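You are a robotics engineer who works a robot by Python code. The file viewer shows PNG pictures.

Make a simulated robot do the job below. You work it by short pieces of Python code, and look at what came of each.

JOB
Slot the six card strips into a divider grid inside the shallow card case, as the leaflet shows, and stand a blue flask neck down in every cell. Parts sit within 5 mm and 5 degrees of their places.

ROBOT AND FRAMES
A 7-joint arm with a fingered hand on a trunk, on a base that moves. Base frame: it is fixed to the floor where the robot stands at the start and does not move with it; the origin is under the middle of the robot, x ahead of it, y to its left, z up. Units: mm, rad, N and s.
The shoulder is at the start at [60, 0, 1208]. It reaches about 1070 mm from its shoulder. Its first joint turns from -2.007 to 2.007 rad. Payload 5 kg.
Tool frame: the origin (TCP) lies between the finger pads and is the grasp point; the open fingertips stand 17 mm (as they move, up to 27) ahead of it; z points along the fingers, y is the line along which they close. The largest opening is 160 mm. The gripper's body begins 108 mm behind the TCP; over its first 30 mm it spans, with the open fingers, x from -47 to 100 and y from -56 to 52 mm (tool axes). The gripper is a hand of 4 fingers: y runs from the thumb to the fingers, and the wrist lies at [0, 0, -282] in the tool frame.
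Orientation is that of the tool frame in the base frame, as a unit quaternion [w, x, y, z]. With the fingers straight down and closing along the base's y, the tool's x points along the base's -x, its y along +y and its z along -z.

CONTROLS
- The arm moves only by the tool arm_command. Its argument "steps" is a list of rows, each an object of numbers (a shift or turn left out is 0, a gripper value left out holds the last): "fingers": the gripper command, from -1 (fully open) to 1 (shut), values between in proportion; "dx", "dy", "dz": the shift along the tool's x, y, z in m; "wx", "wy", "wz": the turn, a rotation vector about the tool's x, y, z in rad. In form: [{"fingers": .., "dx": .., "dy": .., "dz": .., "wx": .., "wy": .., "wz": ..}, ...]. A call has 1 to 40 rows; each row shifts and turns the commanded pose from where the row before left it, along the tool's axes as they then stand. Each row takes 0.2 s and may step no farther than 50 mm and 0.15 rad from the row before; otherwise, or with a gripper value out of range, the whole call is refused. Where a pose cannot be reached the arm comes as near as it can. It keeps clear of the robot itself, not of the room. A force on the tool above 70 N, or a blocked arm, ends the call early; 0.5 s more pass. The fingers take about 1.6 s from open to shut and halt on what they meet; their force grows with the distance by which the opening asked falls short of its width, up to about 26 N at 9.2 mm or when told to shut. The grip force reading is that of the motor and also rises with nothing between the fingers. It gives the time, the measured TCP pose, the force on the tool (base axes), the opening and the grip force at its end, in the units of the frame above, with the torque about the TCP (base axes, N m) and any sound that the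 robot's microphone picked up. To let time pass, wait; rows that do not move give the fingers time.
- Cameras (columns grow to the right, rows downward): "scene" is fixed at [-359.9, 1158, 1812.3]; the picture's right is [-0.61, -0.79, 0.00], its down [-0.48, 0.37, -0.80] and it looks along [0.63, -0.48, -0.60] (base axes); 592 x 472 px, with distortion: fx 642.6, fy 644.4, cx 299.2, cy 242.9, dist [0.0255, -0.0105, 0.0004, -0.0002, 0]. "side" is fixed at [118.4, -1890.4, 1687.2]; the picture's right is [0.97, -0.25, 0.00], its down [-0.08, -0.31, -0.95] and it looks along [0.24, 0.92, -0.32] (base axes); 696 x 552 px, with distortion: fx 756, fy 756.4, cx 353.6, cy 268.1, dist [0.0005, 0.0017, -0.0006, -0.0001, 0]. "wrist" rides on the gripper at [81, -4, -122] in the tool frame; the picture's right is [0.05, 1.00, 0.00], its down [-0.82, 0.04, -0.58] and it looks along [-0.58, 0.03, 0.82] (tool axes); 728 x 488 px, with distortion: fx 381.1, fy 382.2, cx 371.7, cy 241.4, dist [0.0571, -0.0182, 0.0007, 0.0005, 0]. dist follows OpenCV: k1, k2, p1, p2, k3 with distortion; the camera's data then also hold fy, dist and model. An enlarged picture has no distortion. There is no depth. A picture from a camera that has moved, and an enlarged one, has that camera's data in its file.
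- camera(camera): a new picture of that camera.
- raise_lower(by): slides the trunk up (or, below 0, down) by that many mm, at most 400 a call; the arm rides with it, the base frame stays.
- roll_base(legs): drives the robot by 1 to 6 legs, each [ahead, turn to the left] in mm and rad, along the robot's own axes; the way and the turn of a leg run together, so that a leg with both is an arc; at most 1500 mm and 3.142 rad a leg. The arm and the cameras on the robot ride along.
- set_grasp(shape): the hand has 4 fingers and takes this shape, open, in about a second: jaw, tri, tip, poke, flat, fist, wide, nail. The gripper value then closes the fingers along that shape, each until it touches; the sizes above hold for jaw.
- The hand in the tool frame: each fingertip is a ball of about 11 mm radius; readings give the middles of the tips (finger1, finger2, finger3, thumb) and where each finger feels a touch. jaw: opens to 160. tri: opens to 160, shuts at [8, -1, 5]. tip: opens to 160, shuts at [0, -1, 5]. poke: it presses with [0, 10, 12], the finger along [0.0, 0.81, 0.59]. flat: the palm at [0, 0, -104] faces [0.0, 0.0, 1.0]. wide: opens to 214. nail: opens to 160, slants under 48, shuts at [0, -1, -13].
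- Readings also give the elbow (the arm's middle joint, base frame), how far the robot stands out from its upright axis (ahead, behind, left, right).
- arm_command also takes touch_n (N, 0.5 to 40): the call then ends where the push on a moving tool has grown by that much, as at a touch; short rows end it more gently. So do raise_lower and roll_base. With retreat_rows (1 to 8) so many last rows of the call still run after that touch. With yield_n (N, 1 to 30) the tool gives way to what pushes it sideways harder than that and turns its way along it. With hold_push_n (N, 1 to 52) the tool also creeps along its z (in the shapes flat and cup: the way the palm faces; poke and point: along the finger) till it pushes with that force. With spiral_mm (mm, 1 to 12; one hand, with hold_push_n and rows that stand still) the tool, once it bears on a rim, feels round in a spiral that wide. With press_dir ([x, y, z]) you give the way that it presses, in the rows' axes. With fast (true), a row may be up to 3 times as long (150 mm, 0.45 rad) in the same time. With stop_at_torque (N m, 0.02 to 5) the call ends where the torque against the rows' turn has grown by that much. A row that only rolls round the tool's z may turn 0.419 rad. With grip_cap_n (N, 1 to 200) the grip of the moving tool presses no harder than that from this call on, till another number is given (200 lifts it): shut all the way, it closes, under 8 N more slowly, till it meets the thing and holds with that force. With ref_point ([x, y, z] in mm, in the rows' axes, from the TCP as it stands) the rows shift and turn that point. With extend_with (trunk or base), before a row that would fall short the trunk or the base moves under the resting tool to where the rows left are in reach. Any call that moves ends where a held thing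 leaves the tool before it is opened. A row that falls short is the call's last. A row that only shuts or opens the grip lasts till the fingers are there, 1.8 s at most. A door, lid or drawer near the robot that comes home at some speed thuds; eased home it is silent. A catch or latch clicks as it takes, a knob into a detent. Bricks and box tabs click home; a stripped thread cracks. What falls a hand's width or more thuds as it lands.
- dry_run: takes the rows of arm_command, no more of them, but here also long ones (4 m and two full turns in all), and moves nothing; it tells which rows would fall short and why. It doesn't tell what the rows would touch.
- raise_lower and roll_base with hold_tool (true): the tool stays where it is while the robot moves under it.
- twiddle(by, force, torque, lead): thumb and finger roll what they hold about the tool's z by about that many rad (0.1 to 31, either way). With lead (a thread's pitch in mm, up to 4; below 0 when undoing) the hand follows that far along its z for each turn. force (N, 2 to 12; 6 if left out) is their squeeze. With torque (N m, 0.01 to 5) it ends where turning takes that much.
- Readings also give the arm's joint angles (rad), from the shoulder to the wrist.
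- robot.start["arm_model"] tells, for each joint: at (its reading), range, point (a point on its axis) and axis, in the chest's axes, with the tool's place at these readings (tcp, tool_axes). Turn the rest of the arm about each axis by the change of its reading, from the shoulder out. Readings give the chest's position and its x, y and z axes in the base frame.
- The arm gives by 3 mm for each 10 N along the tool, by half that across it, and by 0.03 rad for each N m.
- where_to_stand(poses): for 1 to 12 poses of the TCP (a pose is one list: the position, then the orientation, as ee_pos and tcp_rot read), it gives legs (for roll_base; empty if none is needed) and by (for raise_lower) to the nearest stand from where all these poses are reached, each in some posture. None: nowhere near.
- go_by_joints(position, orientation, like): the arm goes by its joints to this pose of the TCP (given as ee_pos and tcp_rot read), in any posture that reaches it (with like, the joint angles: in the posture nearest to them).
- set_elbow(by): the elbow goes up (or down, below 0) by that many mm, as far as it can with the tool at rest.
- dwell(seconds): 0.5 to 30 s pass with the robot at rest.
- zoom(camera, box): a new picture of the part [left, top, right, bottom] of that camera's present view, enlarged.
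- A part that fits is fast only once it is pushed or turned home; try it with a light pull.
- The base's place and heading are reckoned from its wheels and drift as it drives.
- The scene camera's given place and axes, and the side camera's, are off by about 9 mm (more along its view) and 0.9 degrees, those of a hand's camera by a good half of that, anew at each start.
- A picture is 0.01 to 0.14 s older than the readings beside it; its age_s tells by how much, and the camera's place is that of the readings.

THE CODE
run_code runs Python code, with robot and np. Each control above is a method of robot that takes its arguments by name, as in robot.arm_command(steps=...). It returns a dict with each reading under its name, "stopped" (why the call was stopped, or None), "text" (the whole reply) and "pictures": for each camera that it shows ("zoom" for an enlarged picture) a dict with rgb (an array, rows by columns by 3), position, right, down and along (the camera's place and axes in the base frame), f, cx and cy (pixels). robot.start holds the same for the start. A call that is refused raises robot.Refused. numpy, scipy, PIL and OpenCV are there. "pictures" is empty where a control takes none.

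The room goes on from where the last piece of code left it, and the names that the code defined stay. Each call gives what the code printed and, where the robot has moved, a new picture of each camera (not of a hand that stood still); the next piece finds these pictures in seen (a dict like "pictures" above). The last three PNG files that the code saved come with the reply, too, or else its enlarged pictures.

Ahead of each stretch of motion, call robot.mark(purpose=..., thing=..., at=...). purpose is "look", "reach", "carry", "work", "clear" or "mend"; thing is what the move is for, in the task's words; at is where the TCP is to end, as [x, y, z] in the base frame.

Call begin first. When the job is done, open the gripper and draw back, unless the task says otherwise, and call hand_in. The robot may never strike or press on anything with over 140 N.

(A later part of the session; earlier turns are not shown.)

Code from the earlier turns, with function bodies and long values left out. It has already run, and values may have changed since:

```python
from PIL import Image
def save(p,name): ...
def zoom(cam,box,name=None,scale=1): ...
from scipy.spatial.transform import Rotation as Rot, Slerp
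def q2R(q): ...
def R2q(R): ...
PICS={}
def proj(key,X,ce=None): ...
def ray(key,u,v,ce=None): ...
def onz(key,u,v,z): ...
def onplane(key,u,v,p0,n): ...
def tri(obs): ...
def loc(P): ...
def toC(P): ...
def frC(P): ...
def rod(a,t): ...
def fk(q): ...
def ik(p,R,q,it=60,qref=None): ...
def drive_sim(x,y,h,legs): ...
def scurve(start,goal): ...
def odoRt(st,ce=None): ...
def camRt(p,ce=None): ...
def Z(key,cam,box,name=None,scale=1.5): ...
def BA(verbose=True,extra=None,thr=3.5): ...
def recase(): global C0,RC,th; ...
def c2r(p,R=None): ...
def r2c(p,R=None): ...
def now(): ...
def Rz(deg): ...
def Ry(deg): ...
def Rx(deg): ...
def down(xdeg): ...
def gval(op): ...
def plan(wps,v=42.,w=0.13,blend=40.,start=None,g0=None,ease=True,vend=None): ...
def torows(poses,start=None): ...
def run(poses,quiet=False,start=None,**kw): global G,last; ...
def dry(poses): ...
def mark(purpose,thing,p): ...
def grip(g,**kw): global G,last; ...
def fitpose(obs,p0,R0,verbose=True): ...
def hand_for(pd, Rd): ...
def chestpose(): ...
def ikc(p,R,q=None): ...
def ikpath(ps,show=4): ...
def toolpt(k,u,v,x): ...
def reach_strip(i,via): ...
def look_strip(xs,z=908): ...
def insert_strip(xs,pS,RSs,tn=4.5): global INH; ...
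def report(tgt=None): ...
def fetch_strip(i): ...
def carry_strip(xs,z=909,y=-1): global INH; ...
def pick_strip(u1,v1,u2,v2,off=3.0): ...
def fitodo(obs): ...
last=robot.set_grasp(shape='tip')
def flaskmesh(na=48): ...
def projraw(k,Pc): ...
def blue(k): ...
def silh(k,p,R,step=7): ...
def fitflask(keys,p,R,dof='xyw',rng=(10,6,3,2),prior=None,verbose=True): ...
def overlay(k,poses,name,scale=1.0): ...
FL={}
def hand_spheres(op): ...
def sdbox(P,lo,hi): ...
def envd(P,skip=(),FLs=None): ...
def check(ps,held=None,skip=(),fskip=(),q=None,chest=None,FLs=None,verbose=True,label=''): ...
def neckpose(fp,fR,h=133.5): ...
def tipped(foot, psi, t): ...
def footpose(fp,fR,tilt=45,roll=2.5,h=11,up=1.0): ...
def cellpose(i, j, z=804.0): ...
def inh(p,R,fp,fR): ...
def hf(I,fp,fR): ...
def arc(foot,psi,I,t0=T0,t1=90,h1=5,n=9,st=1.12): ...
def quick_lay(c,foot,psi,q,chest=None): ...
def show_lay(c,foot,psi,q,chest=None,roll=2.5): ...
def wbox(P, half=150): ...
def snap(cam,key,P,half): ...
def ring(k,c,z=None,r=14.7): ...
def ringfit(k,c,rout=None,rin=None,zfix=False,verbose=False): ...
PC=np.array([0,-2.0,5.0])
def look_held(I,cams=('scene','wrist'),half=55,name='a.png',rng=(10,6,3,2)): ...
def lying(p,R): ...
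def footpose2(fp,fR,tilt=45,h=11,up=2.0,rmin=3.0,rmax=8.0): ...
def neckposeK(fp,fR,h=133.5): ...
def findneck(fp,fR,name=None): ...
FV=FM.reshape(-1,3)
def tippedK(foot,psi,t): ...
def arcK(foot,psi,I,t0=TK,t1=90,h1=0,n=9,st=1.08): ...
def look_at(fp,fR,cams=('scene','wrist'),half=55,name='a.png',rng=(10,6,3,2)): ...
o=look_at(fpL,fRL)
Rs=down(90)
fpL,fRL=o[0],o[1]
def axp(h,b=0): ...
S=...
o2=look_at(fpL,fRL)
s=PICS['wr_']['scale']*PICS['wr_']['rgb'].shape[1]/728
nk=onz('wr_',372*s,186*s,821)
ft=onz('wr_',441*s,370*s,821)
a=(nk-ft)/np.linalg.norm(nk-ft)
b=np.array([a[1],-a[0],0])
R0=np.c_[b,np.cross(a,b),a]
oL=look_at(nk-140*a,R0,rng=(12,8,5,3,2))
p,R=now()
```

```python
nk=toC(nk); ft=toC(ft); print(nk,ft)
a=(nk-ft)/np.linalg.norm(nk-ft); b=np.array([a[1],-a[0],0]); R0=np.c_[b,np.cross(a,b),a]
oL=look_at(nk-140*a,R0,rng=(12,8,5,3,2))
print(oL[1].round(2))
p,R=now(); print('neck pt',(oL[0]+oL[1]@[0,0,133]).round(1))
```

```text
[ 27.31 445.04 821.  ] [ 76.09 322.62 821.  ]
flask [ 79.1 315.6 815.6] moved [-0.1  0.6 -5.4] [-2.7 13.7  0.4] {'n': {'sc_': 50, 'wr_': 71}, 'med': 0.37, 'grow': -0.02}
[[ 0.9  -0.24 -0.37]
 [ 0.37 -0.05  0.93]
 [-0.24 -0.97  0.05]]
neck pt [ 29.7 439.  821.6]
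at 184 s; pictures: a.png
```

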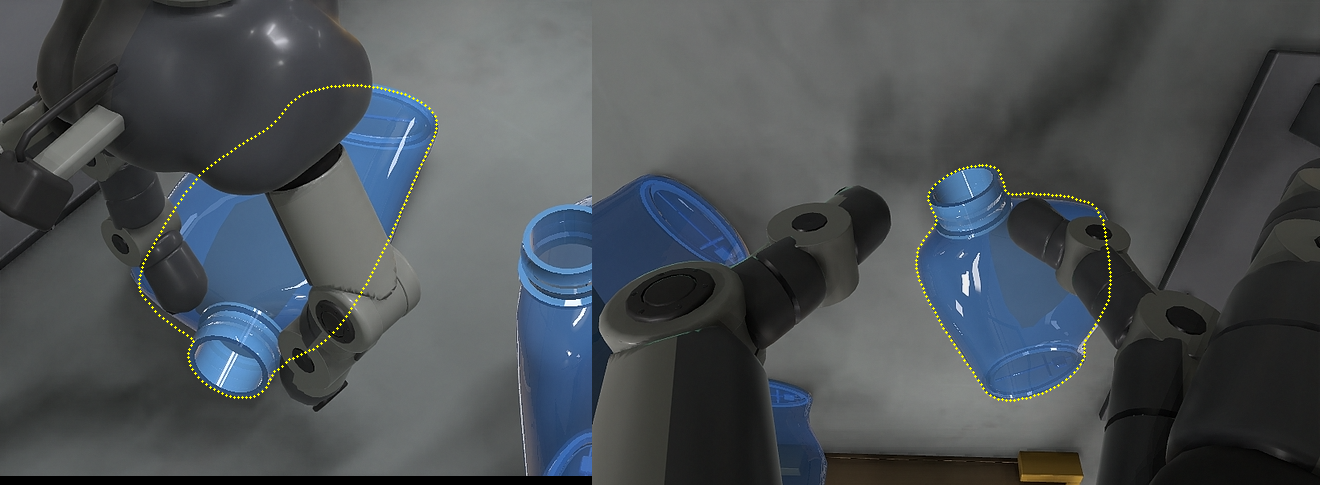

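```python
def lowpose(fp,fR,side,fs,th,h=22,b=6,roll=0):
    B,N,U=fR.T; t=np.radians(th); z=-np.cos(t)*U-side*np.sin(t)*B; y=fs*N; R=np.c_[np.cross(y,z),y,z]
    R=Rot.from_rotvec(B*fs*np.radians(roll)).as_matrix()@R
    return fp+fR@[b,0,h]-R@PC,R
def hmin(th,roll): 
    t=np.radians(th); return max(20,30*np.sin(t)-11*np.cos(t)+11.5+2-120*np.sin(np.radians(roll)))
def lowclear(c,opt,FLs,op=50):
    side,fs,th,roll=opt; p,R=lowpose(*FLs[c],side,fs,th,hmin(th,roll),6,roll); S=hand_spheres(op); out={}
    offs=[-R[:,2]*d for d in (0,20,40,60,80)]+[np.array([0,0,d]) for d in (20,40,60,80,100)]
    for i,d in enumerate(offs):
        if i==5: S=hand_spheres(36)
        P=p+d+S[:,:3]@R.T; D=envd(P,(c,),FLs); D['full']=sdbox(P,[-120,-160,800],[120,160,944])
        for k,v in D.items(): out[k]=min(out.get(k,1e9),(v-S[:,3]).min())
    return out
OPT={}
for c in 'abcdefghijklmn':
    for side in (1,-1):
        for fs in (1,-1):
            for th,roll in ((38,0),(50,3),(62,5)):
                o_=(side,fs,th,roll); OPT[c,o_]=lowclear(c,o_,{k:v for k,v in FL.items() if k!='o'})
    print(c,FL[c][0][:2].round(0),round(np.degrees(np.arctan2(FL[c][1][1,0],FL[c][1][0,0]))))
    for (cc,o_),d in OPT.items():
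        if cc!=c: continue
        bl={k:int(round(v)) for k,v in d.items() if v<4 and k!='table'}
        if not any(k in bl for k in('case','leaf','wall','brk','rack')) and d['table']>0 and len(bl)<=3: print('   ',o_,bl)
```

```text
a [ 195. -516.] 1
    (-1, 1, 38, 0) {'b': -13, 'c': -15, 'k': -17}
    (-1, 1, 50, 3) {'b': -13, 'c': -9, 'k': -29}
    (-1, -1, 38, 0) {'b': -11, 'c': -4, 'k': -2}
    (-1, -1, 50, 3) {'b': -15, 'c': -19, 'k': -30}
b [ 171. -433.] 69
    (-1, 1, 38, 0) {'a': -22, 'c': -12, 'k': 1}
    (-1, 1, 50, 3) {'a': -25, 'c': -11, 'k': -4}
    (-1, -1, 38, 0) {'a': -24, 'c': -16}
    (-1, -1, 50, 3) {'a': -21, 'c': -16}
    (-1, -1, 62, 5) {'a': -14, 'c': -12}
c [  99. -418.] -83
    (1, 1, 38, 0) {'a': -9, 'b': -11, 'k': -2}
    (1, 1, 50, 3) {'a': -11, 'b': -12, 'k': -5}
    (1, 1, 62, 5) {'a': -13, 'b': -12, 'k': -6}
    (1, -1, 50, 3) {'a': -15, 'b': -15, 'k': -13}
    (-1, 1, 38, 0) {'b': -12, 'e': -19}
    (-1, 1, 50, 3) {'b': -12, 'd': -10, 'e': -48}
    (-1, -1, 50, 3) {'d': -8, 'e': -52, 'f': -9}
d [ 141. -244.] -80
e [  74. -277.] 99
f [   2. -251.] -95
    (1, 1, 38, 0) {'d': -9, 'e': -10, 'g': -12}
g [ -66. -261.] 102
h [-135. -271.] -87
    (1, -1, 38, 0) {'g': -2, 'i': -33}
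i [-138. -410.] -90
    (1, 1, 38, 0) {'j': -12, 'k': -2, 'l': -32}
    (1, 1, 50, 3) {'j': -12, 'k': -1, 'l': -46}
    (1, 1, 62, 5) {'j': -13, 'k': -1, 'l': -49}
    (1, -1, 38, 0) {'j': -9, 'l': -29}
    (1, -1, 50, 3) {'j': -8, 'l': -51}
    (-1, 1, 38, 0) {'g': -3, 'h': -26, 'j': -12}
    (-1, 1, 50, 3) {'g': -9, 'h': -52, 'j': -12}
    (-1, -1, 38, 0) {'h': -25, 'j': -7}
    (-1, -1, 50, 3) {'g': -8, 'h': -51, 'j': 0}
j [ -56. -420.] -78
    (1, 1, 38, 0) {'c': 1, 'k': -25, 'l': -18}
    (1, 1, 50, 3) {'c': 1, 'k': -24, 'l': -30}
    (1, 1, 62, 5) {'c': 2, 'k': -21, 'l': -23}
    (1, -1, 38, 0) {'i': -12, 'k': -22, 'l': -20}
    (1, -1, 50, 3) {'i': -13, 'k': -30, 'l': -26}
    (-1, -1, 38, 0) {'g': -5, 'h': -4, 'i': -12}
k [  11. -512.] 92
    (1, -1, 38, 0) {'c': -12, 'f': 0, 'j': -14}
    (1, -1, 50, 3) {'c': -13, 'f': -16, 'j': -19}
    (-1, 1, 38, 0) {'l': -12}
    (-1, 1, 50, 3) {'l': -12}
    (-1, 1, 62, 5) {'l': -12}
    (-1, -1, 38, 0) {'l': -1}
    (-1, -1, 50, 3) {}
    (-1, -1, 62, 5) {}
l [-103. -529.] 15
    (1, 1, 38, 0) {'i': -10, 'j': -12, 'k': -44}
    (1, -1, 38, 0) {'c': 0, 'j': -14, 'k': -46}
    (1, -1, 50, 3) {'c': -18, 'j': -14, 'k': -52}
    (-1, 1, 38, 0) {'i': -11}
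    (-1, 1, 50, 3) {'i': -11}
    (-1, 1, 62, 5) {'i': -10}
    (-1, -1, 38, 0) {'i': -5}
    (-1, -1, 50, 3) {'i': 2}
    (-1, -1, 62, 5) {}
m [-106.  257.] -12
    (-1, 1, 38, 0) {'n': -10}
    (-1, 1, 50, 3) {'n': -10}
    (-1, 1, 62, 5) {'n': -10}
n [-106.  402.] -66
    (1, 1, 38, 0) {'m': -3}
    (1, 1, 50, 3) {'m': -26, 'full': 3}
    (1, -1, 38, 0) {'m': -13}
    (1, -1, 50, 3) {'m': -21}
    (-1, 1, 38, 0) {}
    (-1, 1, 50, 3) {}
    (-1, -1, 38, 0) {}
    (-1, -1, 50, 3) {}
    (-1, -1, 62, 5) {}
at 184 s; pictures: none, as the robot has not moved
```

```python
import functools,time
names='abcdefghijkl'
def blockers(c,thr=3):
    out=[]
    for (cc,o_),d in OPT.items():
        if cc!=c or d['table']<0: continue
        bl={k for k,v in d.items() if v<thr and k!='table'}
        if any(k in bl for k in('case','leaf','wall','brk','rack','full')): continue
        out.append((o_,frozenset(bl)))
    return out
BL={c:blockers(c) for c in names}
for c in names:
    mins=[(o_,''.join(sorted(b))) for o_,b in BL[c] if not any(b2<b for _,b2 in BL[c])]
    print(c,mins)
@functools.lru_cache(None)
def best(S):
    if not S: return 0,()
    for c in sorted(S):
        for o_,b in BL[c]:
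            if not (b&S):
                n,seq=best(S-{c}); return n,((c,o_),)+seq
    r=[(best(S-{c})[0]+1,((c,'neck'),)+best(S-{c})[1]) for c in sorted(S)]
    return min(r,key=lambda x:x[0])
print(best(frozenset(names)))
```

```text
a [((-1, 1, 38, 0), 'bck'), ((-1, 1, 50, 3), 'bck'), ((-1, -1, 38, 0), 'bck'), ((-1, -1, 50, 3), 'bck')]
b [((-1, -1, 38, 0), 'ac'), ((-1, -1, 50, 3), 'ac'), ((-1, -1, 62, 5), 'ac')]
c [((1, 1, 38, 0), 'abk'), ((1, 1, 50, 3), 'abk'), ((1, 1, 62, 5), 'abk'), ((1, -1, 50, 3), 'abk'), ((-1, 1, 38, 0), 'be'), ((-1, -1, 38, 0), 'be'), ((-1, -1, 50, 3), 'def')]
d []
e [((-1, 1, 38, 0), 'cdfg')]
f [((1, 1, 38, 0), 'deg'), ((1, -1, 38, 0), 'eghj')]
g [((-1, 1, 38, 0), 'fhij'), ((-1, -1, 38, 0), 'efhj')]
h [((1, -1, 38, 0), 'gi')]
i [((1, -1, 38, 0), 'jl'), ((1, -1, 50, 3), 'jl'), ((-1, -1, 38, 0), 'hj')]
j [((1, 1, 38, 0), 'ckl'), ((1, 1, 50, 3), 'ckl'), ((1, 1, 62, 5), 'ckl'), ((1, -1, 38, 0), 'ikl'), ((1, -1, 50, 3), 'ikl'), ((-1, -1, 38, 0), 'ghi')]
k [((-1, -1, 50, 3), ''), ((-1, -1, 62, 5), '')]
l [((-1, -1, 62, 5), '')]
(4, (('k', (-1, -1, 50, 3)), ('l', (-1, -1, 62, 5)), ('a', 'neck'), ('d', 'neck'), ('e', 'neck'), ('g', 'neck'), ('f', (1, 1, 38, 0)), ('c', (-1, -1, 50, 3)), ('b', (-1, 1, 38, 0)), ('j', (1, 1, 38, 0)), ('i', (1, 1, 38, 0)), ('h', (1, 1, 38, 0))))
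at 184 s; pictures: none, as the robot has not moved
```

```python
for (cc,o_),d in OPT.items():
    if cc=='d': print(o_,{k:int(round(v)) for k,v in d.items() if v<4})
def lowpose(fp,fR,side,fs,th,h=22,b=6,roll=0,yaw=0):
    B,N,U=(Rz(yaw)@fR).T; t=np.radians(th); z=-np.cos(t)*U-side*np.sin(t)*B; y=fs*N; R=np.c_[np.cross(y,z),y,z]
    R=Rot.from_rotvec(B*fs*np.radians(roll)).as_matrix()@R
    return fp+fR@[b,0,h]-R@PC,R
def lowclear(c,opt,FLs,op=48):
    side,fs,th,roll,yaw=opt; p,R=lowpose(*FLs[c],side,fs,th,hmin(th,roll),6,roll,yaw); S=hand_spheres(op); out={}
    offs=[-R[:,2]*d for d in (0,20,40,60,80)]+[np.array([0,0,d]) for d in (25,50,75,100)]
    for i,d in enumerate(offs):
        if i==5: S=hand_spheres(36)
        P=p+d+S[:,:3]@R.T; D=envd(P,(c,),FLs); D['full']=sdbox(P,[-120,-160,800],[120,160,944])
        for k,v in D.items(): out[k]=min(out.get(k,1e9),(v-S[:,3]).min())
    return out
t0=time.time(); OPT={}
for c in names:
    for side in (1,-1):
        for fs in (1,-1):
            for th,roll in ((38,0),(50,3),(62,5)):
                for yaw in (-8,0,8):
                    o_=(side,fs,th,roll,yaw); OPT[c,o_]=lowclear(c,o_,{k:v for k,v in FL.items() if k in names})
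print(time.time()-t0)
BL={c:blockers(c) for c in names}
for c in names:
    mins={}
    for o_,b in BL[c]:
        if not any(b2<b for _,b2 in BL[c]): mins.setdefault(''.join(sorted(b)),[]).append(o_)
    print(c,{k:v[:3] for k,v in mins.items()})
best.cache_clear(); print(best(frozenset(names)))
```

```text
(1, 1, 38, 0) {'leaf': -45, 'b': -5, 'e': -13}
(1, 1, 50, 3) {'table': 4, 'leaf': -38, 'b': -35, 'c': -7, 'e': -15}
(1, 1, 62, 5) {'table': 3, 'leaf': -31, 'a': -48, 'b': -49, 'c': -14, 'e': -12}
(1, -1, 38, 0) {'leaf': -5, 'b': -19, 'c': 1, 'e': -11, 'f': -9}
(1, -1, 50, 3) {'table': 4, 'leaf': -4, 'b': -34, 'c': -8, 'e': -12, 'f': -7}
(1, -1, 62, 5) {'table': -13, 'leaf': -4, 'a': -49, 'b': -52, 'c': -13, 'e': -9, 'f': -3}
(-1, 1, 38, 0) {'case': -39, 'leaf': -64, 'e': -13, 'full': -45}
(-1, 1, 50, 3) {'table': 4, 'case': -48, 'leaf': -62, 'e': -11, 'full': -57}
(-1, 1, 62, 5) {'table': -13, 'case': -66, 'leaf': -64, 'e': -5, 'full': -70}
(-1, -1, 38, 0) {'case': -23, 'leaf': -28, 'e': -11, 'f': -11, 'full': -48}
(-1, -1, 50, 3) {'table': 4, 'case': -43, 'leaf': -29, 'e': -11, 'f': -9, 'full': -56}
(-1, -1, 62, 5) {'table': 3, 'case': -60, 'leaf': -28, 'e': -10, 'f': -10, 'full': -66}
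5.424001216888428
a {'bc': [(-1, -1, 38, 0, 8)]}
b {'ac': [(-1, 1, 38, 0, -8), (-1, -1, 38, 0, -8), (-1, -1, 38, 0, 0)]}
c {'ab': [(1, 1, 38, 0, 8), (1, 1, 62, 5, 8)], 'be': [(-1, 1, 38, 0, 0), (-1, -1, 38, 0, 0)], 'ejk': [(-1, -1, 38, 0, 8)], 'def': [(-1, -1, 50, 3, 0)]}
d {}
e {'cdfg': [(-1, 1, 38, 0, -8), (-1, 1, 38, 0, 0), (-1, 1, 50, 3, -8)], 'bcdk': [(-1, -1, 62, 5, -8)]}
f {'deg': [(1, 1, 38, 0, 0), (1, 1, 38, 0, 8)], 'cegjkl': [(1, 1, 62, 5, -8)], 'eghj': [(1, -1, 38, 0, -8), (1, -1, 38, 0, 0), (1, -1, 50, 3, -8)]}
g {'fhij': [(-1, 1, 38, 0, -8), (-1, 1, 38, 0, 0), (-1, 1, 38, 0, 8)], 'efhj': [(-1, -1, 38, 0, -8), (-1, -1, 38, 0, 0), (-1, -1, 38, 0, 8)]}
h {'i': [(1, -1, 38, 0, -8)]}
i {'jl': [(1, 1, 38, 0, -8), (1, 1, 50, 3, -8), (1, 1, 62, 5, -8)], 'h': [(-1, -1, 38, 0, 8)]}
j {'kl': [(1, 1, 62, 5, -8)], 'fgi': [(-1, 1, 38, 0, -8)], 'hi': [(-1, -1, 38, 0, 8)]}
k {'': [(-1, -1, 50, 3, 0), (-1, -1, 62, 5, 0), (-1, -1, 62, 5, 8)]}
l {'': [(-1, -1, 38, 0, 8), (-1, -1, 50, 3, 8), (-1, -1, 62, 5, 0)]}
(4, (('k', (-1, -1, 50, 3, 0)), ('l', (-1, -1, 38, 0, 8)), ('j', (1, 1, 62, 5, -8)), ('i', (1, 1, 38, 0, -8)), ('h', (1, -1, 38, 0, -8)), ('a', 'neck'), ('b', 'neck'), ('c', (1, 1, 38, 0, -8)), ('d', 'neck'), ('e', (-1, -1, 62, 5, -8)), ('f', 'neck'), ('g', (-1, 1, 38, 0, -8))))
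at 184 s; pictures: none, as the robot has not moved
```

```python
oth={k:v for k,v in FL.items() if k!='o'}
q0=np.array(last['joint angles'])
for xy in [(85,300),(60,310),(50,330),(60,350),(40,310)]:
  for bh in (22,45,70):
    fl=(np.array([*xy,800.]),Rz(bh)); 
    for side in (-1,1):
        o_=(side,1,38,0,0); d=lowclear('o',o_,{**oth,'o':fl}); m=min((round(v),k) for k,v in d.items() if k!='table')
        if m[0]<8: continue
        pg,Rg=lowpose(*fl,side,1,38); pn,Rn=neckpose(*fl); Rn=down(bh+90)
        P=plan([(pn,Rn,0.4),(pg-Rg[:,2]*80,Rg,0.4),(pg,Rg,0.4)])
        q,e,mar,cl=check(P,skip=('o',),verbose=False)
        print(xy,bh,side,m,'ik',round(e,3),round(mar,2),q.round(2))
```

```text
(85, 300) 22 1 (20, 'rack') ik 0.319 0.0 [-0.6   1.89  0.43  0.04 -1.03  2.19 -2.15]
(85, 300) 45 1 (17, 'rack') ik 0.343 0.0 [-0.7   1.9   0.25  0.03 -1.03  2.2  -2.45]
(85, 300) 70 1 (20, 'rack') ik 0.262 0.01 [-0.79  1.92  0.03  0.04 -0.99  2.13 -2.74]
(60, 310) 22 1 (33, 'rack') ik 0.252 0.38 [-0.5   1.71  0.5   0.48 -0.94  1.88 -1.88]
(60, 310) 45 1 (32, 'rack') ik 0.298 0.07 [-0.71  1.88  0.24  0.1  -1.01  2.17 -2.4 ]
(60, 310) 70 1 (15, 'n') ik 0.208 0.34 [-0.79  1.71  0.11  0.48 -0.91  1.84 -2.48]
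(50, 330) 22 1 (43, 'rack') ik 0.25 0.42 [-0.52  1.7   0.51  0.5  -0.92  1.86 -1.83]
(50, 330) 45 1 (31, 'n') ik 0.31 0.08 [-0.73  1.86  0.26  0.12 -1.    2.15 -2.36]
(60, 350) 22 1 (44, 'rack') ik 0.325 0.41 [-0.55  1.71  0.55  0.44 -0.95  1.88 -1.85]
(60, 350) 45 1 (38, 'rack') ik 0.372 0.09 [-0.75  1.85  0.29  0.12 -0.99  2.14 -2.33]
(60, 350) 70 1 (11, 'n') ik 0.321 0.08 [-0.86  1.87  0.08  0.11 -0.97  2.1  -2.64]
(40, 310) 22 1 (49, 'rack') ik 0.193 0.41 [-0.51  1.72  0.49  0.48 -0.94  1.89 -1.87]
(40, 310) 45 1 (16, 'n') ik 0.248 0.0 [-0.73  1.92  0.24  0.03 -1.04  2.23 -2.43]
at 184 s; pictures: none, as the robot has not moved
```

```python
print(last['trunk travel left (down, up)'])
for xy in [(50,320),(60,320),(60,335),(50,335),(70,335)]:
  for bh in (60,75,90):
    fl=(np.array([*xy,800.]),Rz(bh)); 
    for side in (-1,):
        o_=(side,1,38,0,0); d=lowclear('o',o_,{**oth,'o':fl}); m=min((round(v),k) for k,v in d.items() if k not in('table','full'))
        if m[0]<8: continue
        pg,Rg=lowpose(*fl,side,1,38); pn,Rn=neckpose(*fl); Rn=down(bh+90)
        P=plan([(pn,Rn,0.4),(pg-Rg[:,2]*80,Rg,0.4),(pg,Rg,0.4)])
        q,e,mar,cl=check(P,skip=('o',),verbose=False)
        print(xy,bh,side,m,'ik',round(e,3),round(mar,2),q.round(2),cl)
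```

```text
[-965.0, 25.0]
at 184 s; pictures: none, as the robot has not moved
```

```python
for xy in [(60,320),(60,350),(75,350),(85,370)]:
  for bh in (45,60,75,90,105):
    fl=(np.array([*xy,800.]),Rz(bh)); 
    for side in (-1,):
        o_=(side,1,38,0,0); d=lowclear('o',o_,{**oth,'o':fl}); m=sorted((round(v),k) for k,v in d.items() if k not in('table','full'))[:2]
        print(xy,bh,m)
```

```text
(60, 320) 45 [(-8, 'n'), (5, 'm')]
(60, 320) 60 [(-17, 'case'), (-1, 'm')]
(60, 320) 75 [(-21, 'case'), (-13, 'm')]
(60, 320) 90 [(-26, 'case'), (-9, 'm')]
(60, 320) 105 [(-21, 'case'), (-1, 'm')]
(60, 350) 45 [(-15, 'm'), (-11, 'n')]
(60, 350) 60 [(-7, 'n'), (8, 'case')]
(60, 350) 75 [(-4, 'case'), (4, 'n')]
(60, 350) 90 [(-8, 'case'), (-1, 'm')]
(60, 350) 105 [(-4, 'case'), (3, 'm')]
(75, 350) 45 [(-5, 'm'), (3, 'n')]
(75, 350) 60 [(5, 'n'), (8, 'case')]
(75, 350) 75 [(-4, 'case'), (18, 'n')]
(75, 350) 90 [(-8, 'case'), (9, 'm')]
(75, 350) 105 [(-4, 'case'), (17, 'm')]
(85, 370) 45 [(-2, 'm'), (13, 'n')]
(85, 370) 60 [(9, 'n'), (21, 'rack')]
(85, 370) 75 [(10, 'case'), (20, 'rack')]
(85, 370) 90 [(5, 'case'), (20, 'rack')]
(85, 370) 105 [(11, 'case'), (22, 'rack')]
at 184 s; pictures: none, as the robot has not moved
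```

```python
fpL,fRL=oL[:2]
aL=fRL[:,2].copy(); aL[2]=0; aL/=np.linalg.norm(aL); hd=np.degrees(np.arctan2(aL[1],aL[0])); print(hd)
Rn=down(108); nk=fpL+fRL@[0,0,131.5]; pn=nk-Rn@PC
P1=plan([(pn+[0,0,20],Rn,gval(50),10),(pn,Rn,gval(48))],v=12)
q=check(P1,skip=('o',),label='to neck')[0]
# reverse arc about the foot
base=fpL.copy(); base[2]=800; 
arcR=[]
for t in np.linspace(90,0,11)[1:]:
    c=base+aL*(131.5*np.sin(np.radians(t))-14*(1-t/90))+np.array([0,0,1])*(131.5*np.cos(np.radians(t))+19*np.sin(np.radians(t))+4*(1-t/90))
    arcR.append((c-Rn@PC,Rn,1.0))
q=check([(p,R,gval(32)) for p,R,g in arcR],skip=('o',),q=q,label='arc')[0]
print([p.round(0) for p,_,_ in arcR])
FLs={**oth,'o':(np.r_[(arcR[-1][0]+Rn@PC)[:2],800],Rz(20))}
st=arcR[-1][:2]
for c,rem in (('n','nmo'),('m','mo'),('o','o')):
    F={k:v for k,v in FLs.items() if k in rem}
    for th,roll in((38,0),(50,3)):
        d=lowclear(c,(-1,1,th,roll,0),F); pg,Rg=lowpose(*F[c],-1,1,th,hmin(th,roll),6,roll)
        P=plan([(np.r_[(pg-Rg[:,2]*80)[:2],1010],Rg,0.4),(pg-Rg[:,2]*80,Rg,0.4),(pg,Rg,0.4)],start=(st[0]+[0,0,50],st[1]))
        print(c,th,sorted((round(v),k) for k,v in d.items())[:3]); check(P,skip=(c,),q=q,FLs=F)
```

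```text
111.82291172014669
to neck n 6 ikerr 0.000 margin 0.94 j5 q [-0.31  1.74  1.16  1.05 -1.9   1.34  0.7 ] [(9.8, 'hand', 'table', 5), (11.9, 'hand', 'rack', 5)]
arc n 10 ikerr 0.000 margin 0.97 j5 q [ 0.07  1.51  1.18  1.46 -1.86  1.41  0.64] [(19.7, 'hand', 'rack', 0)]
[array([ 33., 436., 845.]), array([ 36., 430., 865.]), array([ 39., 421., 883.]), array([ 43., 410., 899.]), array([ 49., 396., 913.]), array([ 55., 380., 925.]), array([ 62., 363., 934.]), array([ 70., 344., 939.]), array([ 78., 324., 941.]), array([ 86., 303., 940.])]
n 38 [(4, 'table'), (75, 'm'), (78, 'o')]
 n 13 ikerr 0.000 margin 0.79 j6 q [-0.81  1.69  0.82  0.94 -1.97  1.87  0.73] [(4.5, 'hand', 'table', 12)]
n 50 [(4, 'table'), (77, 'm'), (77, 'o')]
 n 14 ikerr 0.000 margin 0.22 j4 q [-1.05  1.81  0.65  0.57 -1.96  2.08  0.51] [(4.0, 'hand', 'table', 13)]
m 38 [(4, 'table'), (23, 'case'), (29, 'brk')]
 n 16 ikerr 0.000 margin 0.26 j5 q [-0.49  1.45  0.62  2.   -2.61  1.57  0.91] [(4.5, 'hand', 'table', 15), (23.4, 'hand', 'case', 15)]
m 50 [(4, 'table'), (26, 'brk'), (29, 'case')]
 n 17 ikerr 0.000 margin 0.20 j5 q [-0.7   1.5   0.5   1.94 -2.66  1.74  1.05] [(4.0, 'hand', 'table', 16)]
o 38 [(4, 'table'), (35, 'rack'), (37, 'case')]
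 n 20 ikerr 0.008 margin 0.00 j5 q [-0.15  1.44  0.61  1.79 -2.86  1.01  0.45] [(4.4, 'hand', 'table', 19)]
o 50 [(4, 'table'), (20, 'case'), (21, 'full')]
 n 20 ikerr 0.281 margin 0.00 j5 q [-1.25  1.47 -0.48  1.84 -2.86  0.87  2.09] [(3.9, 'hand', 'table', 19), (24.6, 'hand', 'case', 16)]
at 184 s; pictures: none, as the robot has not moved
```

```python
qs=q.copy()
for xy in [(85,305),(70,330),(50,350)]:
  for bh in (-30,-10,10,25):
    F={'o':(np.r_[xy,800.],Rz(bh))}
    pg,Rg=lowpose(*F['o'],-1,1,38,22,6,0)
    P=plan([(np.array([99,0,1020.]),down(270),0.4),(np.r_[(pg-Rg[:,2]*80)[:2],1010],Rg,0.4),(pg-Rg[:,2]*80,Rg,0.4),(pg,Rg,0.4)],start=(st[0]+[0,0,50],st[1]))
    check(P,skip=('o',),q=qs,FLs=F,label=str((xy,bh)))
```

```text
((85, 305), -30) n 44 ikerr 0.000 margin 0.20 j5 q [-0.25  1.72  0.98  1.39 -2.67  1.71  0.33] [(3.1, 'hand', 'table', 43), (11.4, 'hand', 'rack', 43)]
((85, 305), -10) n 42 ikerr 0.000 margin 0.01 j5 q [-0.11  1.72  0.96  1.59 -2.85  1.58  0.21] [(3.1, 'hand', 'table', 41)]
((85, 305), 10) n 39 ikerr 0.000 margin 0.00 j5 q [-0.06  1.58  0.8   1.74 -2.86  1.26  0.26] [(3.1, 'hand', 'table', 38)]
((85, 305), 25) n 38 ikerr 0.058 margin 0.00 j5 q [-0.25  1.36  0.47  1.8  -2.86  0.87  0.64] [(3.1, 'hand', 'table', 37)]
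((70, 330), -30) n 44 ikerr 0.000 margin 0.22 j5 q [-0.31  1.73  0.99  1.34 -2.64  1.73  0.33] [(3.1, 'hand', 'table', 43)]
((70, 330), -10) n 42 ikerr 0.000 margin 0.04 j5 q [-0.17  1.72  0.97  1.56 -2.83  1.6   0.22] [(3.1, 'hand', 'table', 41)]
((70, 330), 10) n 39 ikerr 0.000 margin 0.00 j5 q [-0.11  1.61  0.84  1.71 -2.86  1.31  0.22] [(3.1, 'hand', 'table', 38)]
((70, 330), 25) n 38 ikerr 0.020 margin 0.00 j5 q [-0.23  1.41  0.56  1.78 -2.86  0.94  0.51] [(3.1, 'hand', 'table', 37)]
((50, 350), -30) n 44 ikerr 0.000 margin 0.23 j5 q [-0.37  1.73  0.99  1.32 -2.63  1.75  0.34] [(3.1, 'hand', 'table', 43)]
((50, 350), -10) n 42 ikerr 0.000 margin 0.05 j5 q [-0.23  1.72  0.97  1.54 -2.81  1.63  0.24] [(3.1, 'hand', 'table', 41)]
((50, 350), 10) n 39 ikerr 0.000 margin 0.00 j5 q [-0.16  1.63  0.85  1.7  -2.86  1.36  0.22] [(3.1, 'hand', 'table', 38)]
((50, 350), 25) n 38 ikerr 0.007 margin 0.00 j5 q [-0.23  1.46  0.64  1.78 -2.86  1.03  0.42] [(3.1, 'hand', 'table', 37)]
at 184 s; pictures: none, as the robot has not moved
```

```python
mark('mend','blue flask',pn)
run(P1)
grip(1.0,grip_cap_n=2.5)
snap('wrist','w',pn,0); Image.fromarray(PICS['w']['rgb']).save('a.png')
```

```text
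pos [ 32.5 437.9 825.6] op 48.7 grip 0.1 F [-0.   0.4  0.1] err [ 0.4 -0.3 -1. ] rot [-0.6 -0.2 -0.1] q [-0.31  1.75  1.17  1.05 -1.92  1.35  0.7 ]
pos [ 32.5 437.9 826. ] op 30.0 grip 2.1 F [ 0.4 -0.2  1.1] q [-0.31  1.75  1.17  1.05 -1.92  1.35  0.7 ] touch: [None, [0.1, 15.4, 6.6], None, [1.3, -17.4, 3.8]]
at 187 s; pictures: scene, wrist, side, a.png
```

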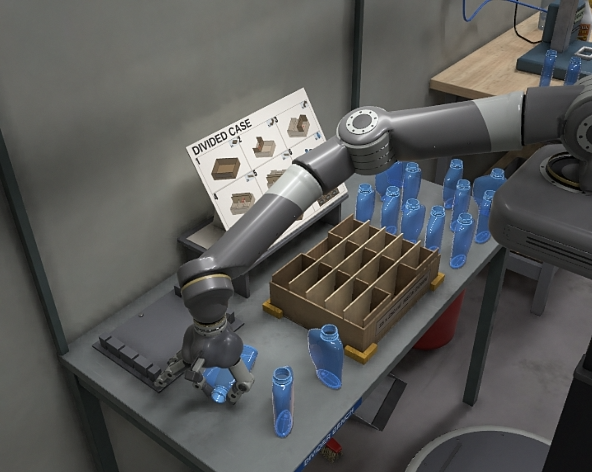

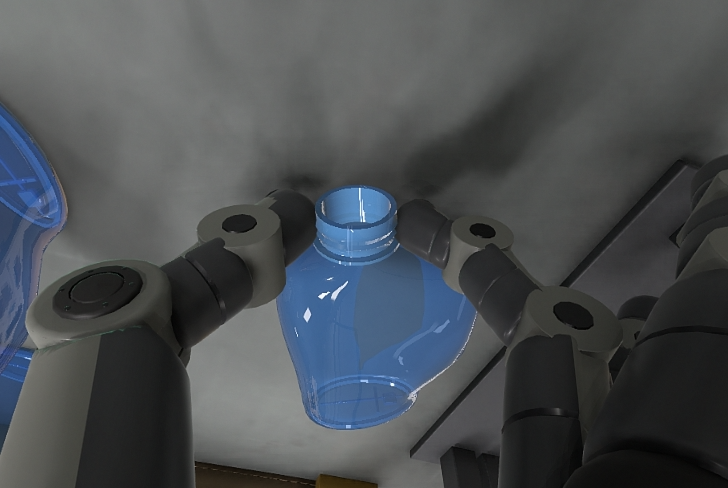

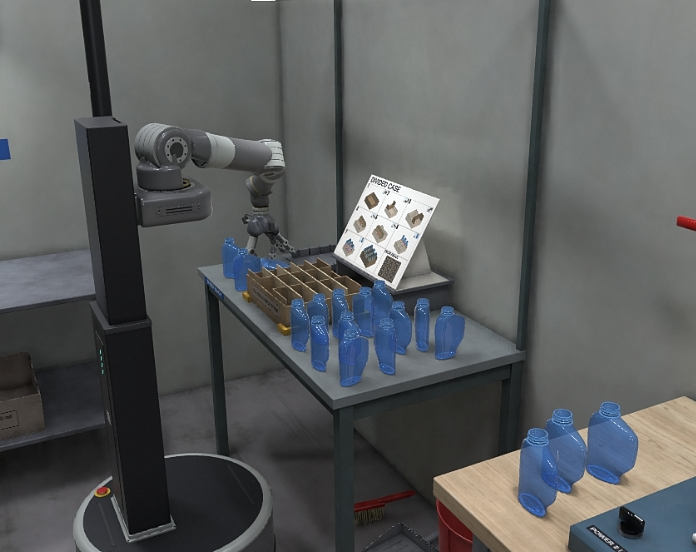

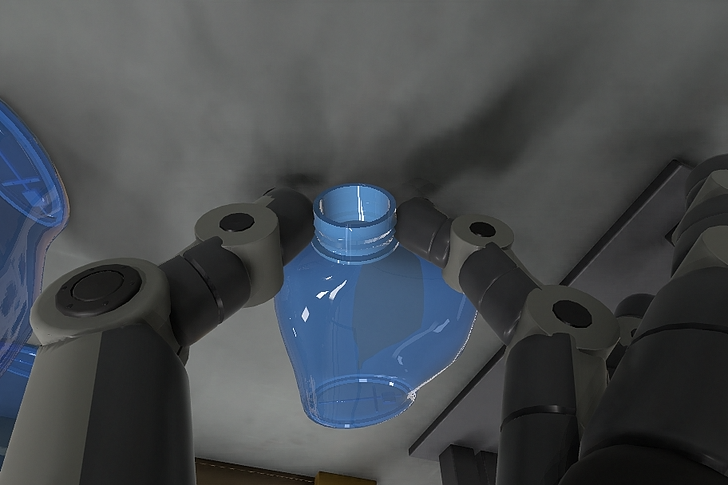

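```python
AR=[]
for i,(p,R,g) in enumerate(arcR):
    f=max(0,(i-4)/5.); Rr=down(108-26*f*f*(3-2*f)); c=p+R@PC+[0,0,3*f]; AR.append((c-Rr@PC,Rr,1.0))
AR=[((now()[0]*0.6+AR[0][0]*0.4),Rn,1.0)]+AR
mark('mend','blue flask',AR[-1][0])
run(AR,grip_cap_n=2)
p,R=now(); fpg=p+R@PC-[0,0,131.5]
o=look_at(fpg,Rz(-8))
print(o[1].round(2), 'low',((FV@o[1].T)+o[0])[:,2].min(),'pinch',((p+R@PC-o[0])@o[1]).round(1))
```

```text
pos [ 86.3 304.4 943. ] op 27.0 grip 2.1 F [ 0.2 -0.1 -0.7] err [ 0.1  2.1 -0.5] rot [0.3 0.4 0.4] q [ 0.09  1.55  1.22  1.45 -1.92  1.45  1.07] touch: [None, [1.0, 14.9, 6.9], None, [1.7, -15.7, 5.3]]
flask [ 74.9 275.4 809.1] moved [ -9.4 -29.3   2.6] [-14.2   4.4  -2.6] {'n': {'sc_': 77, 'wr_': 31}, 'med': 0.32, 'grow': 0.11}
[[ 0.98  0.17  0.08]
 [-0.19  0.95  0.24]
 [-0.03 -0.25  0.97]] low 804.8917513600968 pinch [ -0.8  -3.3 132.5]
at 190 s; pictures: scene, wrist, side, a.png
```

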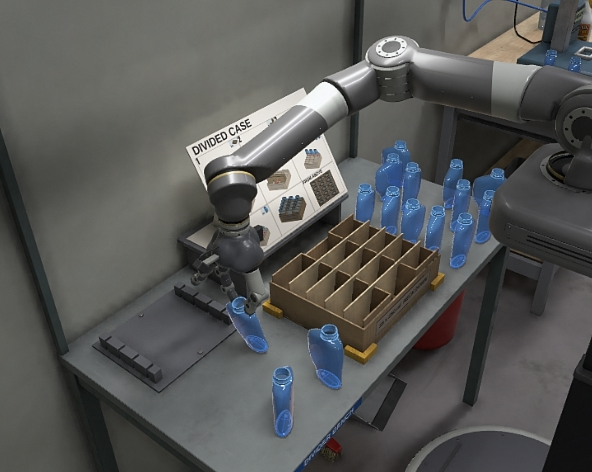

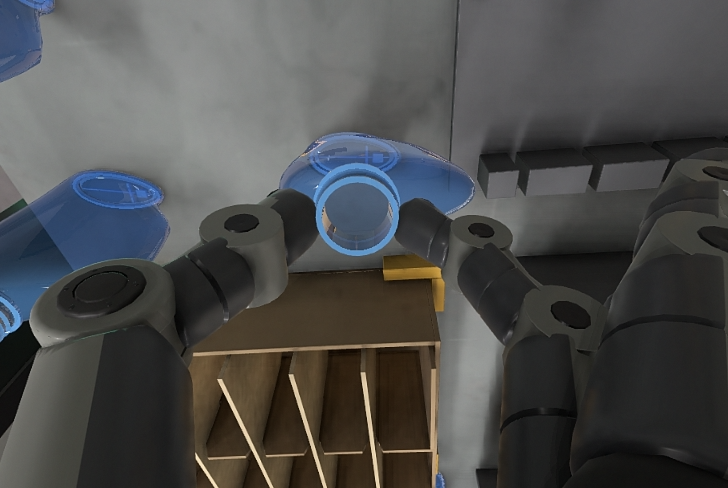

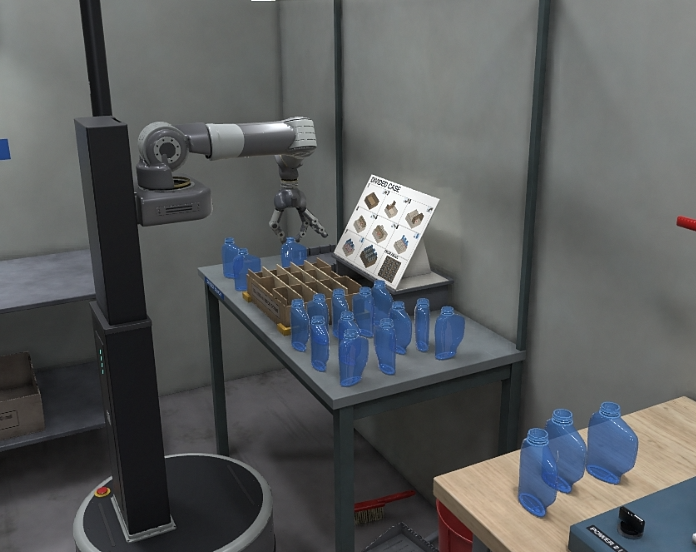

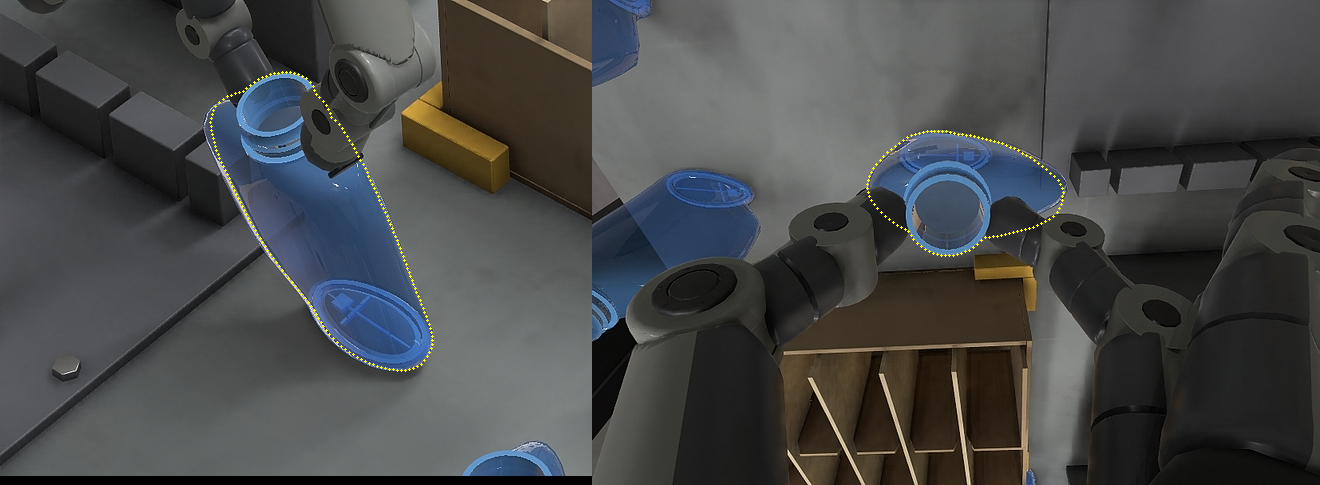

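```python
I=inh(*now(),o[0],o[1])
ft=np.array([76,312,800.]); Rt=Rz(-16)
p1,R1=hf(I,ft,Rt)
P=plan([(p1+[0,0,7],R1,1.0,6),(p1+[0,0,-0.5],R1,1.0)],v=10,w=0.08)
check(P,held=I+(32,),skip=('o',))
mark('mend','blue flask',p1)
run(P,grip_cap_n=4)
o=look_held(I)
print(o[1].round(2), 'low',((FV@o[1].T)+o[0])[:,2].min())
```

```text
n 6 ikerr 0.000 margin 0.78 j5 q [ 0.29  1.63  1.27  1.7  -2.08  1.21  1.37] [(-0.5, 'flask', 'table', 5)]
pos [ 76.8 305.7 939.6] op 26.0 grip 3.4 F [-0.4 -0.   2.5] err [ 1.  -1.6  2.7] rot [ 0.  -0.4 -0. ] q [ 0.29  1.63  1.28  1.71 -2.1   1.22  1.37] touch: [None, [1.1, 15.8, 6.6], None, [1.6, -16.5, 5.0]]
flask [ 71.3 310.8 805.6] moved [-6.6  0.5  3.4] [-1.6  2.4  1.4] {'n': {'sc_': 87, 'wr_': 32}, 'med': 0.39, 'grow': -1.02}
[[ 0.97  0.25  0.04]
 [-0.25  0.97  0.03]
 [-0.03 -0.04  1.  ]] low 804.5336078652178
at 191 s; pictures: scene, wrist, side, a.png
```

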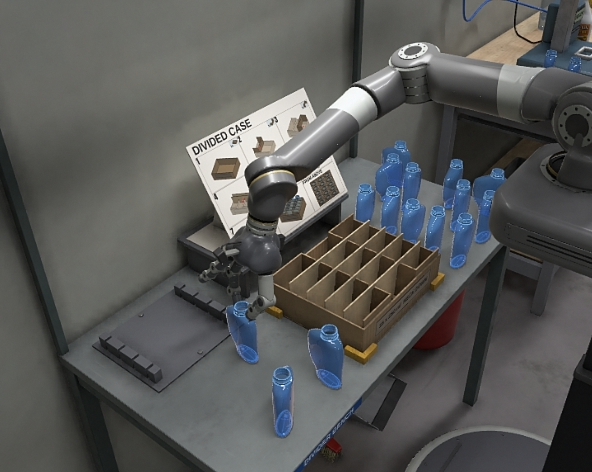

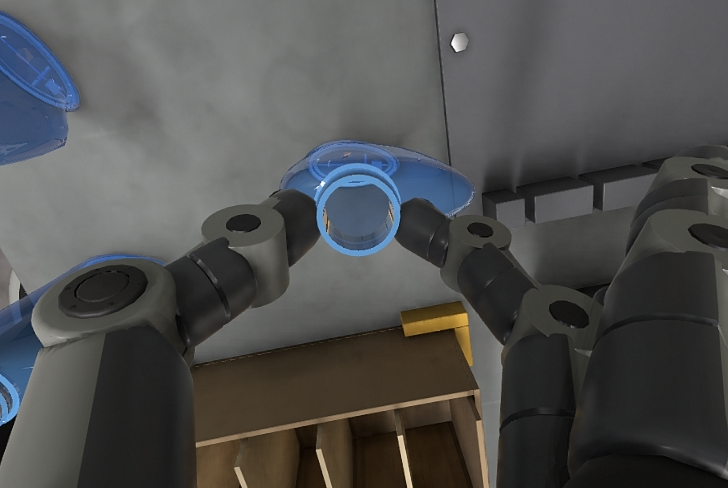

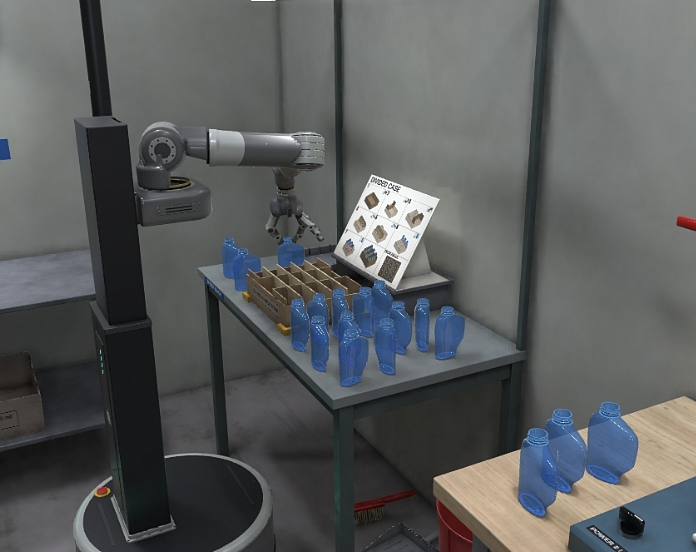

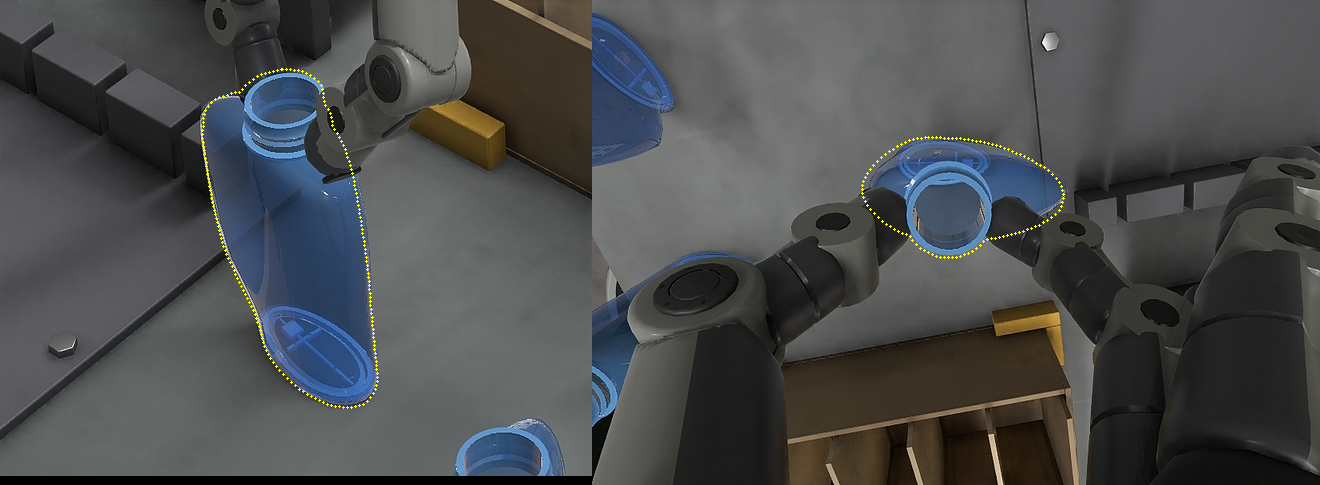

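```python
o=look_at(o[0],o[1],cams=('scene','side'),half=45)
print(o[1].round(2), 'low',((FV@o[1].T)+o[0])[:,2].min()); print(inh(*now(),o[0],o[1])[0])
```

```text
flask [ 76.6 306.3 800.9] moved [ 5.3 -4.5 -4.6] [-0.3 -1.6 -0.9] {'n': {'sc_': 103, 'si_': 73}, 'med': 0.51, 'grow': -0.17}
[[ 0.96  0.27  0.01]
 [-0.27  0.96  0.03]
 [ 0.   -0.03  1.  ]] low 800.3820875163291
[-35.09  -6.8  133.98]
at 191 s; pictures: a.png
```

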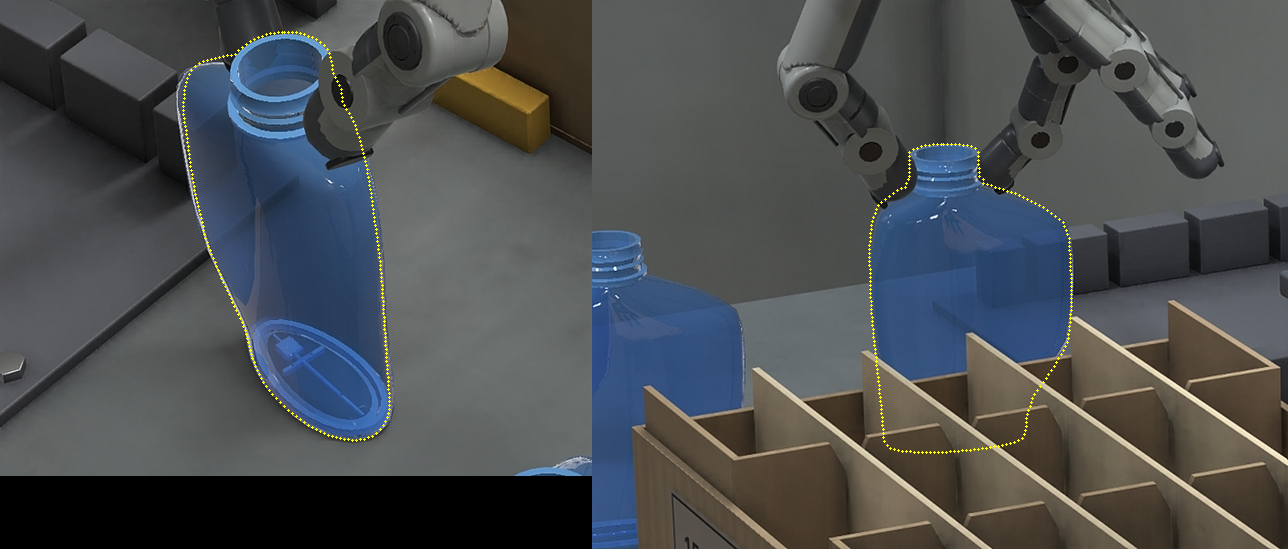

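```python
FL['o']=(np.r_[o[0][:2],800.1],Rz(np.degrees(np.arctan2(o[1][1,0],o[1][0,0]))))
cur='n'; opt=dict(side=-1,fs=1,th=38,h=23,b=6)
pg,Rg=lowpose(*FL[cur],**opt); pre=pg-Rg[:,2]*95
p,R=now()
wps=[(p+[0,0,1],R,gval(50),3),(p-R[:,2]*38,R,gval(52),25),(np.array([-70,440,985.]),Rg,gval(52),50),(pre-Rg[:,2]*35,Rg,gval(52),25),(pre,Rg,gval(52))]
P=[(p,R,gval(40)),(p,R,gval(50))]+plan(wps[1:],g0=gval(50),v=36)
check(P[3:],label='transit'); print(pg,pre)
```

```text
transit n 14 ikerr 0.000 margin 0.78 j4 q [-0.92  1.61  0.83  0.84 -1.95  2.02  0.6 ] [(19.8, 'hand', 'n', 9), (20.6, 'hand', 'o', 0)]
[-103.31  400.22  827.04] [-126.88  453.75  901.9 ]
at 191 s; pictures: none, as the robot has not moved
```

```python
mark('clear','blue flask',P[5][0]); 
run(P[:2],quiet=True)
mark('reach','blue flask',pg)
run(P[2:])
def wristfix(c,name='a.png'):
    fp,fR=FL[c]; snap('wrist','w',fp,0); o=fitflask(['w'],fp,fR,dof='xyw')
    if name: overlay('w',[o[:2]],name,1.0)
    return o
ow=wristfix(cur); p,R=now(); print('wrist offset in tool',((ow[0]-FL[cur][0])@R).round(1))
```

```text
pos [-125.5  453.7  901.4] op 51.5 grip 0.0 F [-0.2  0.   0.2] err [ 1.4 -0.1 -0.5] rot [-0.  -0.1 -0.2] q [-0.91  1.6   0.83  0.86 -1.94  2.02  0.61]
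flask [-108.2  402.8  800.1] moved [-1.9  0.7  0. ] [ 0.   0.  -0.8] {'n': {'w': 52}, 'med': 0.54, 'grow': -0.52}
wrist offset in tool [ 1.1 -1.5 -0.9]
at 196 s; pictures: scene, wrist, side, a.png
```

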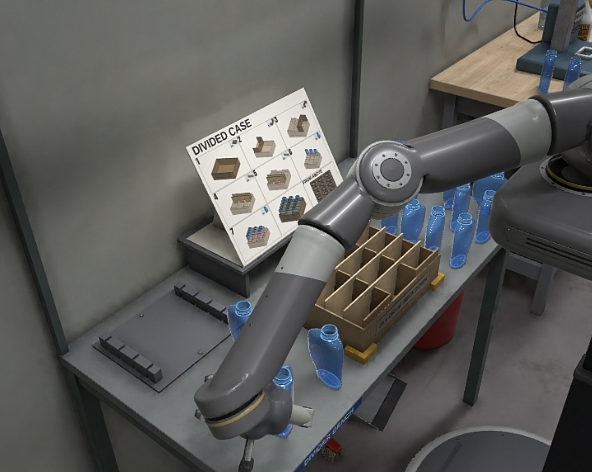

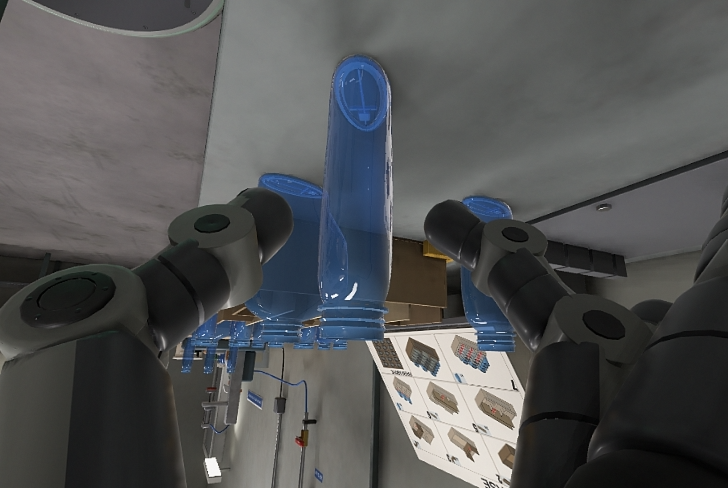

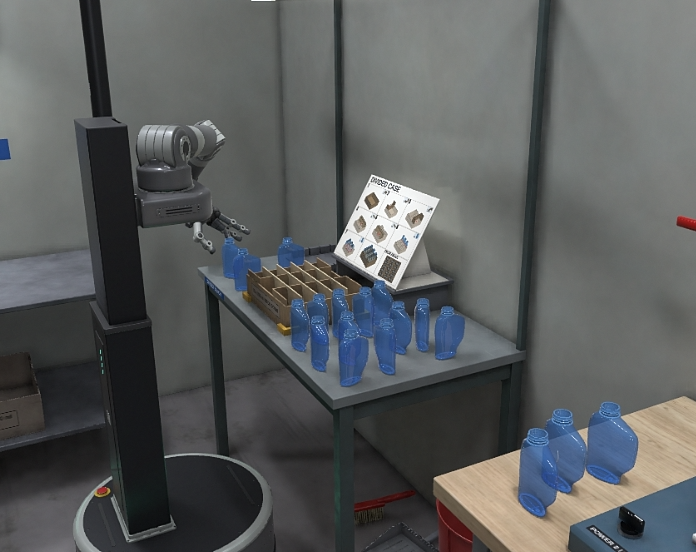

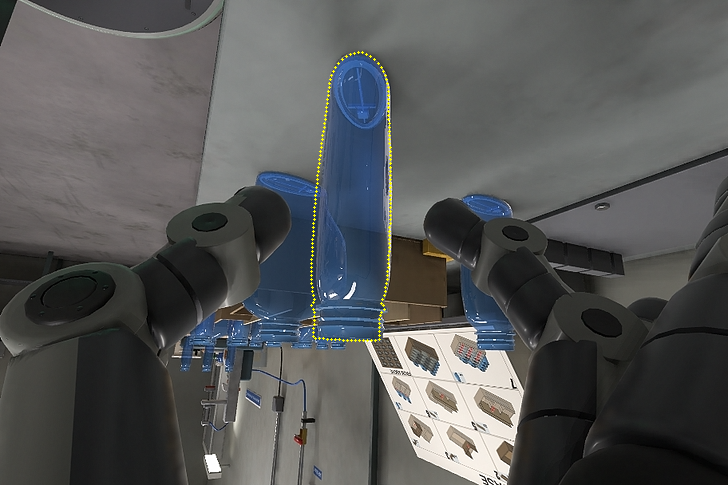

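```python
P=plan([(pg,Rg,gval(48))],v=24)
run(P)
grip(1.0,grip_cap_n=9)
I=inh(*now(),*FL[cur])
o=look_held(I,cams=('scene','side'),half=45)
p,R=now(); print('pinch',((p+R@PC-o[0])@o[1]).round(1))
```

```text
pos [-106.9  401.2  828.3] op 47.4 grip 0.1 F [-1.2 -0.4 -0.1] err [-3.6  1.   1.3] rot [-0.2  0.3 -0. ] q [-0.81  1.7   0.84  0.94 -2.    1.89  0.72]
pos [-106.7  401.4  828.3] op 29.9 grip 9.0 F [ 0.1  0.4 -0.5] q [-0.81  1.7   0.84  0.94 -2.    1.89  0.72] touch: [None, [-0.3, 16.4, 6.6], None, [0.7, -18.5, 2.0]]
flask [-107.   407.8  799.3] moved [-0.7  5.7 -0.8] [-0.6  0.9  1.8] {'n': {'sc_': 10, 'si_': 60}, 'med': 0.31, 'grow': 0.23}
pinch [ 9.  -5.1 25. ]
at 199 s; pictures: scene, wrist, side, a.png
```

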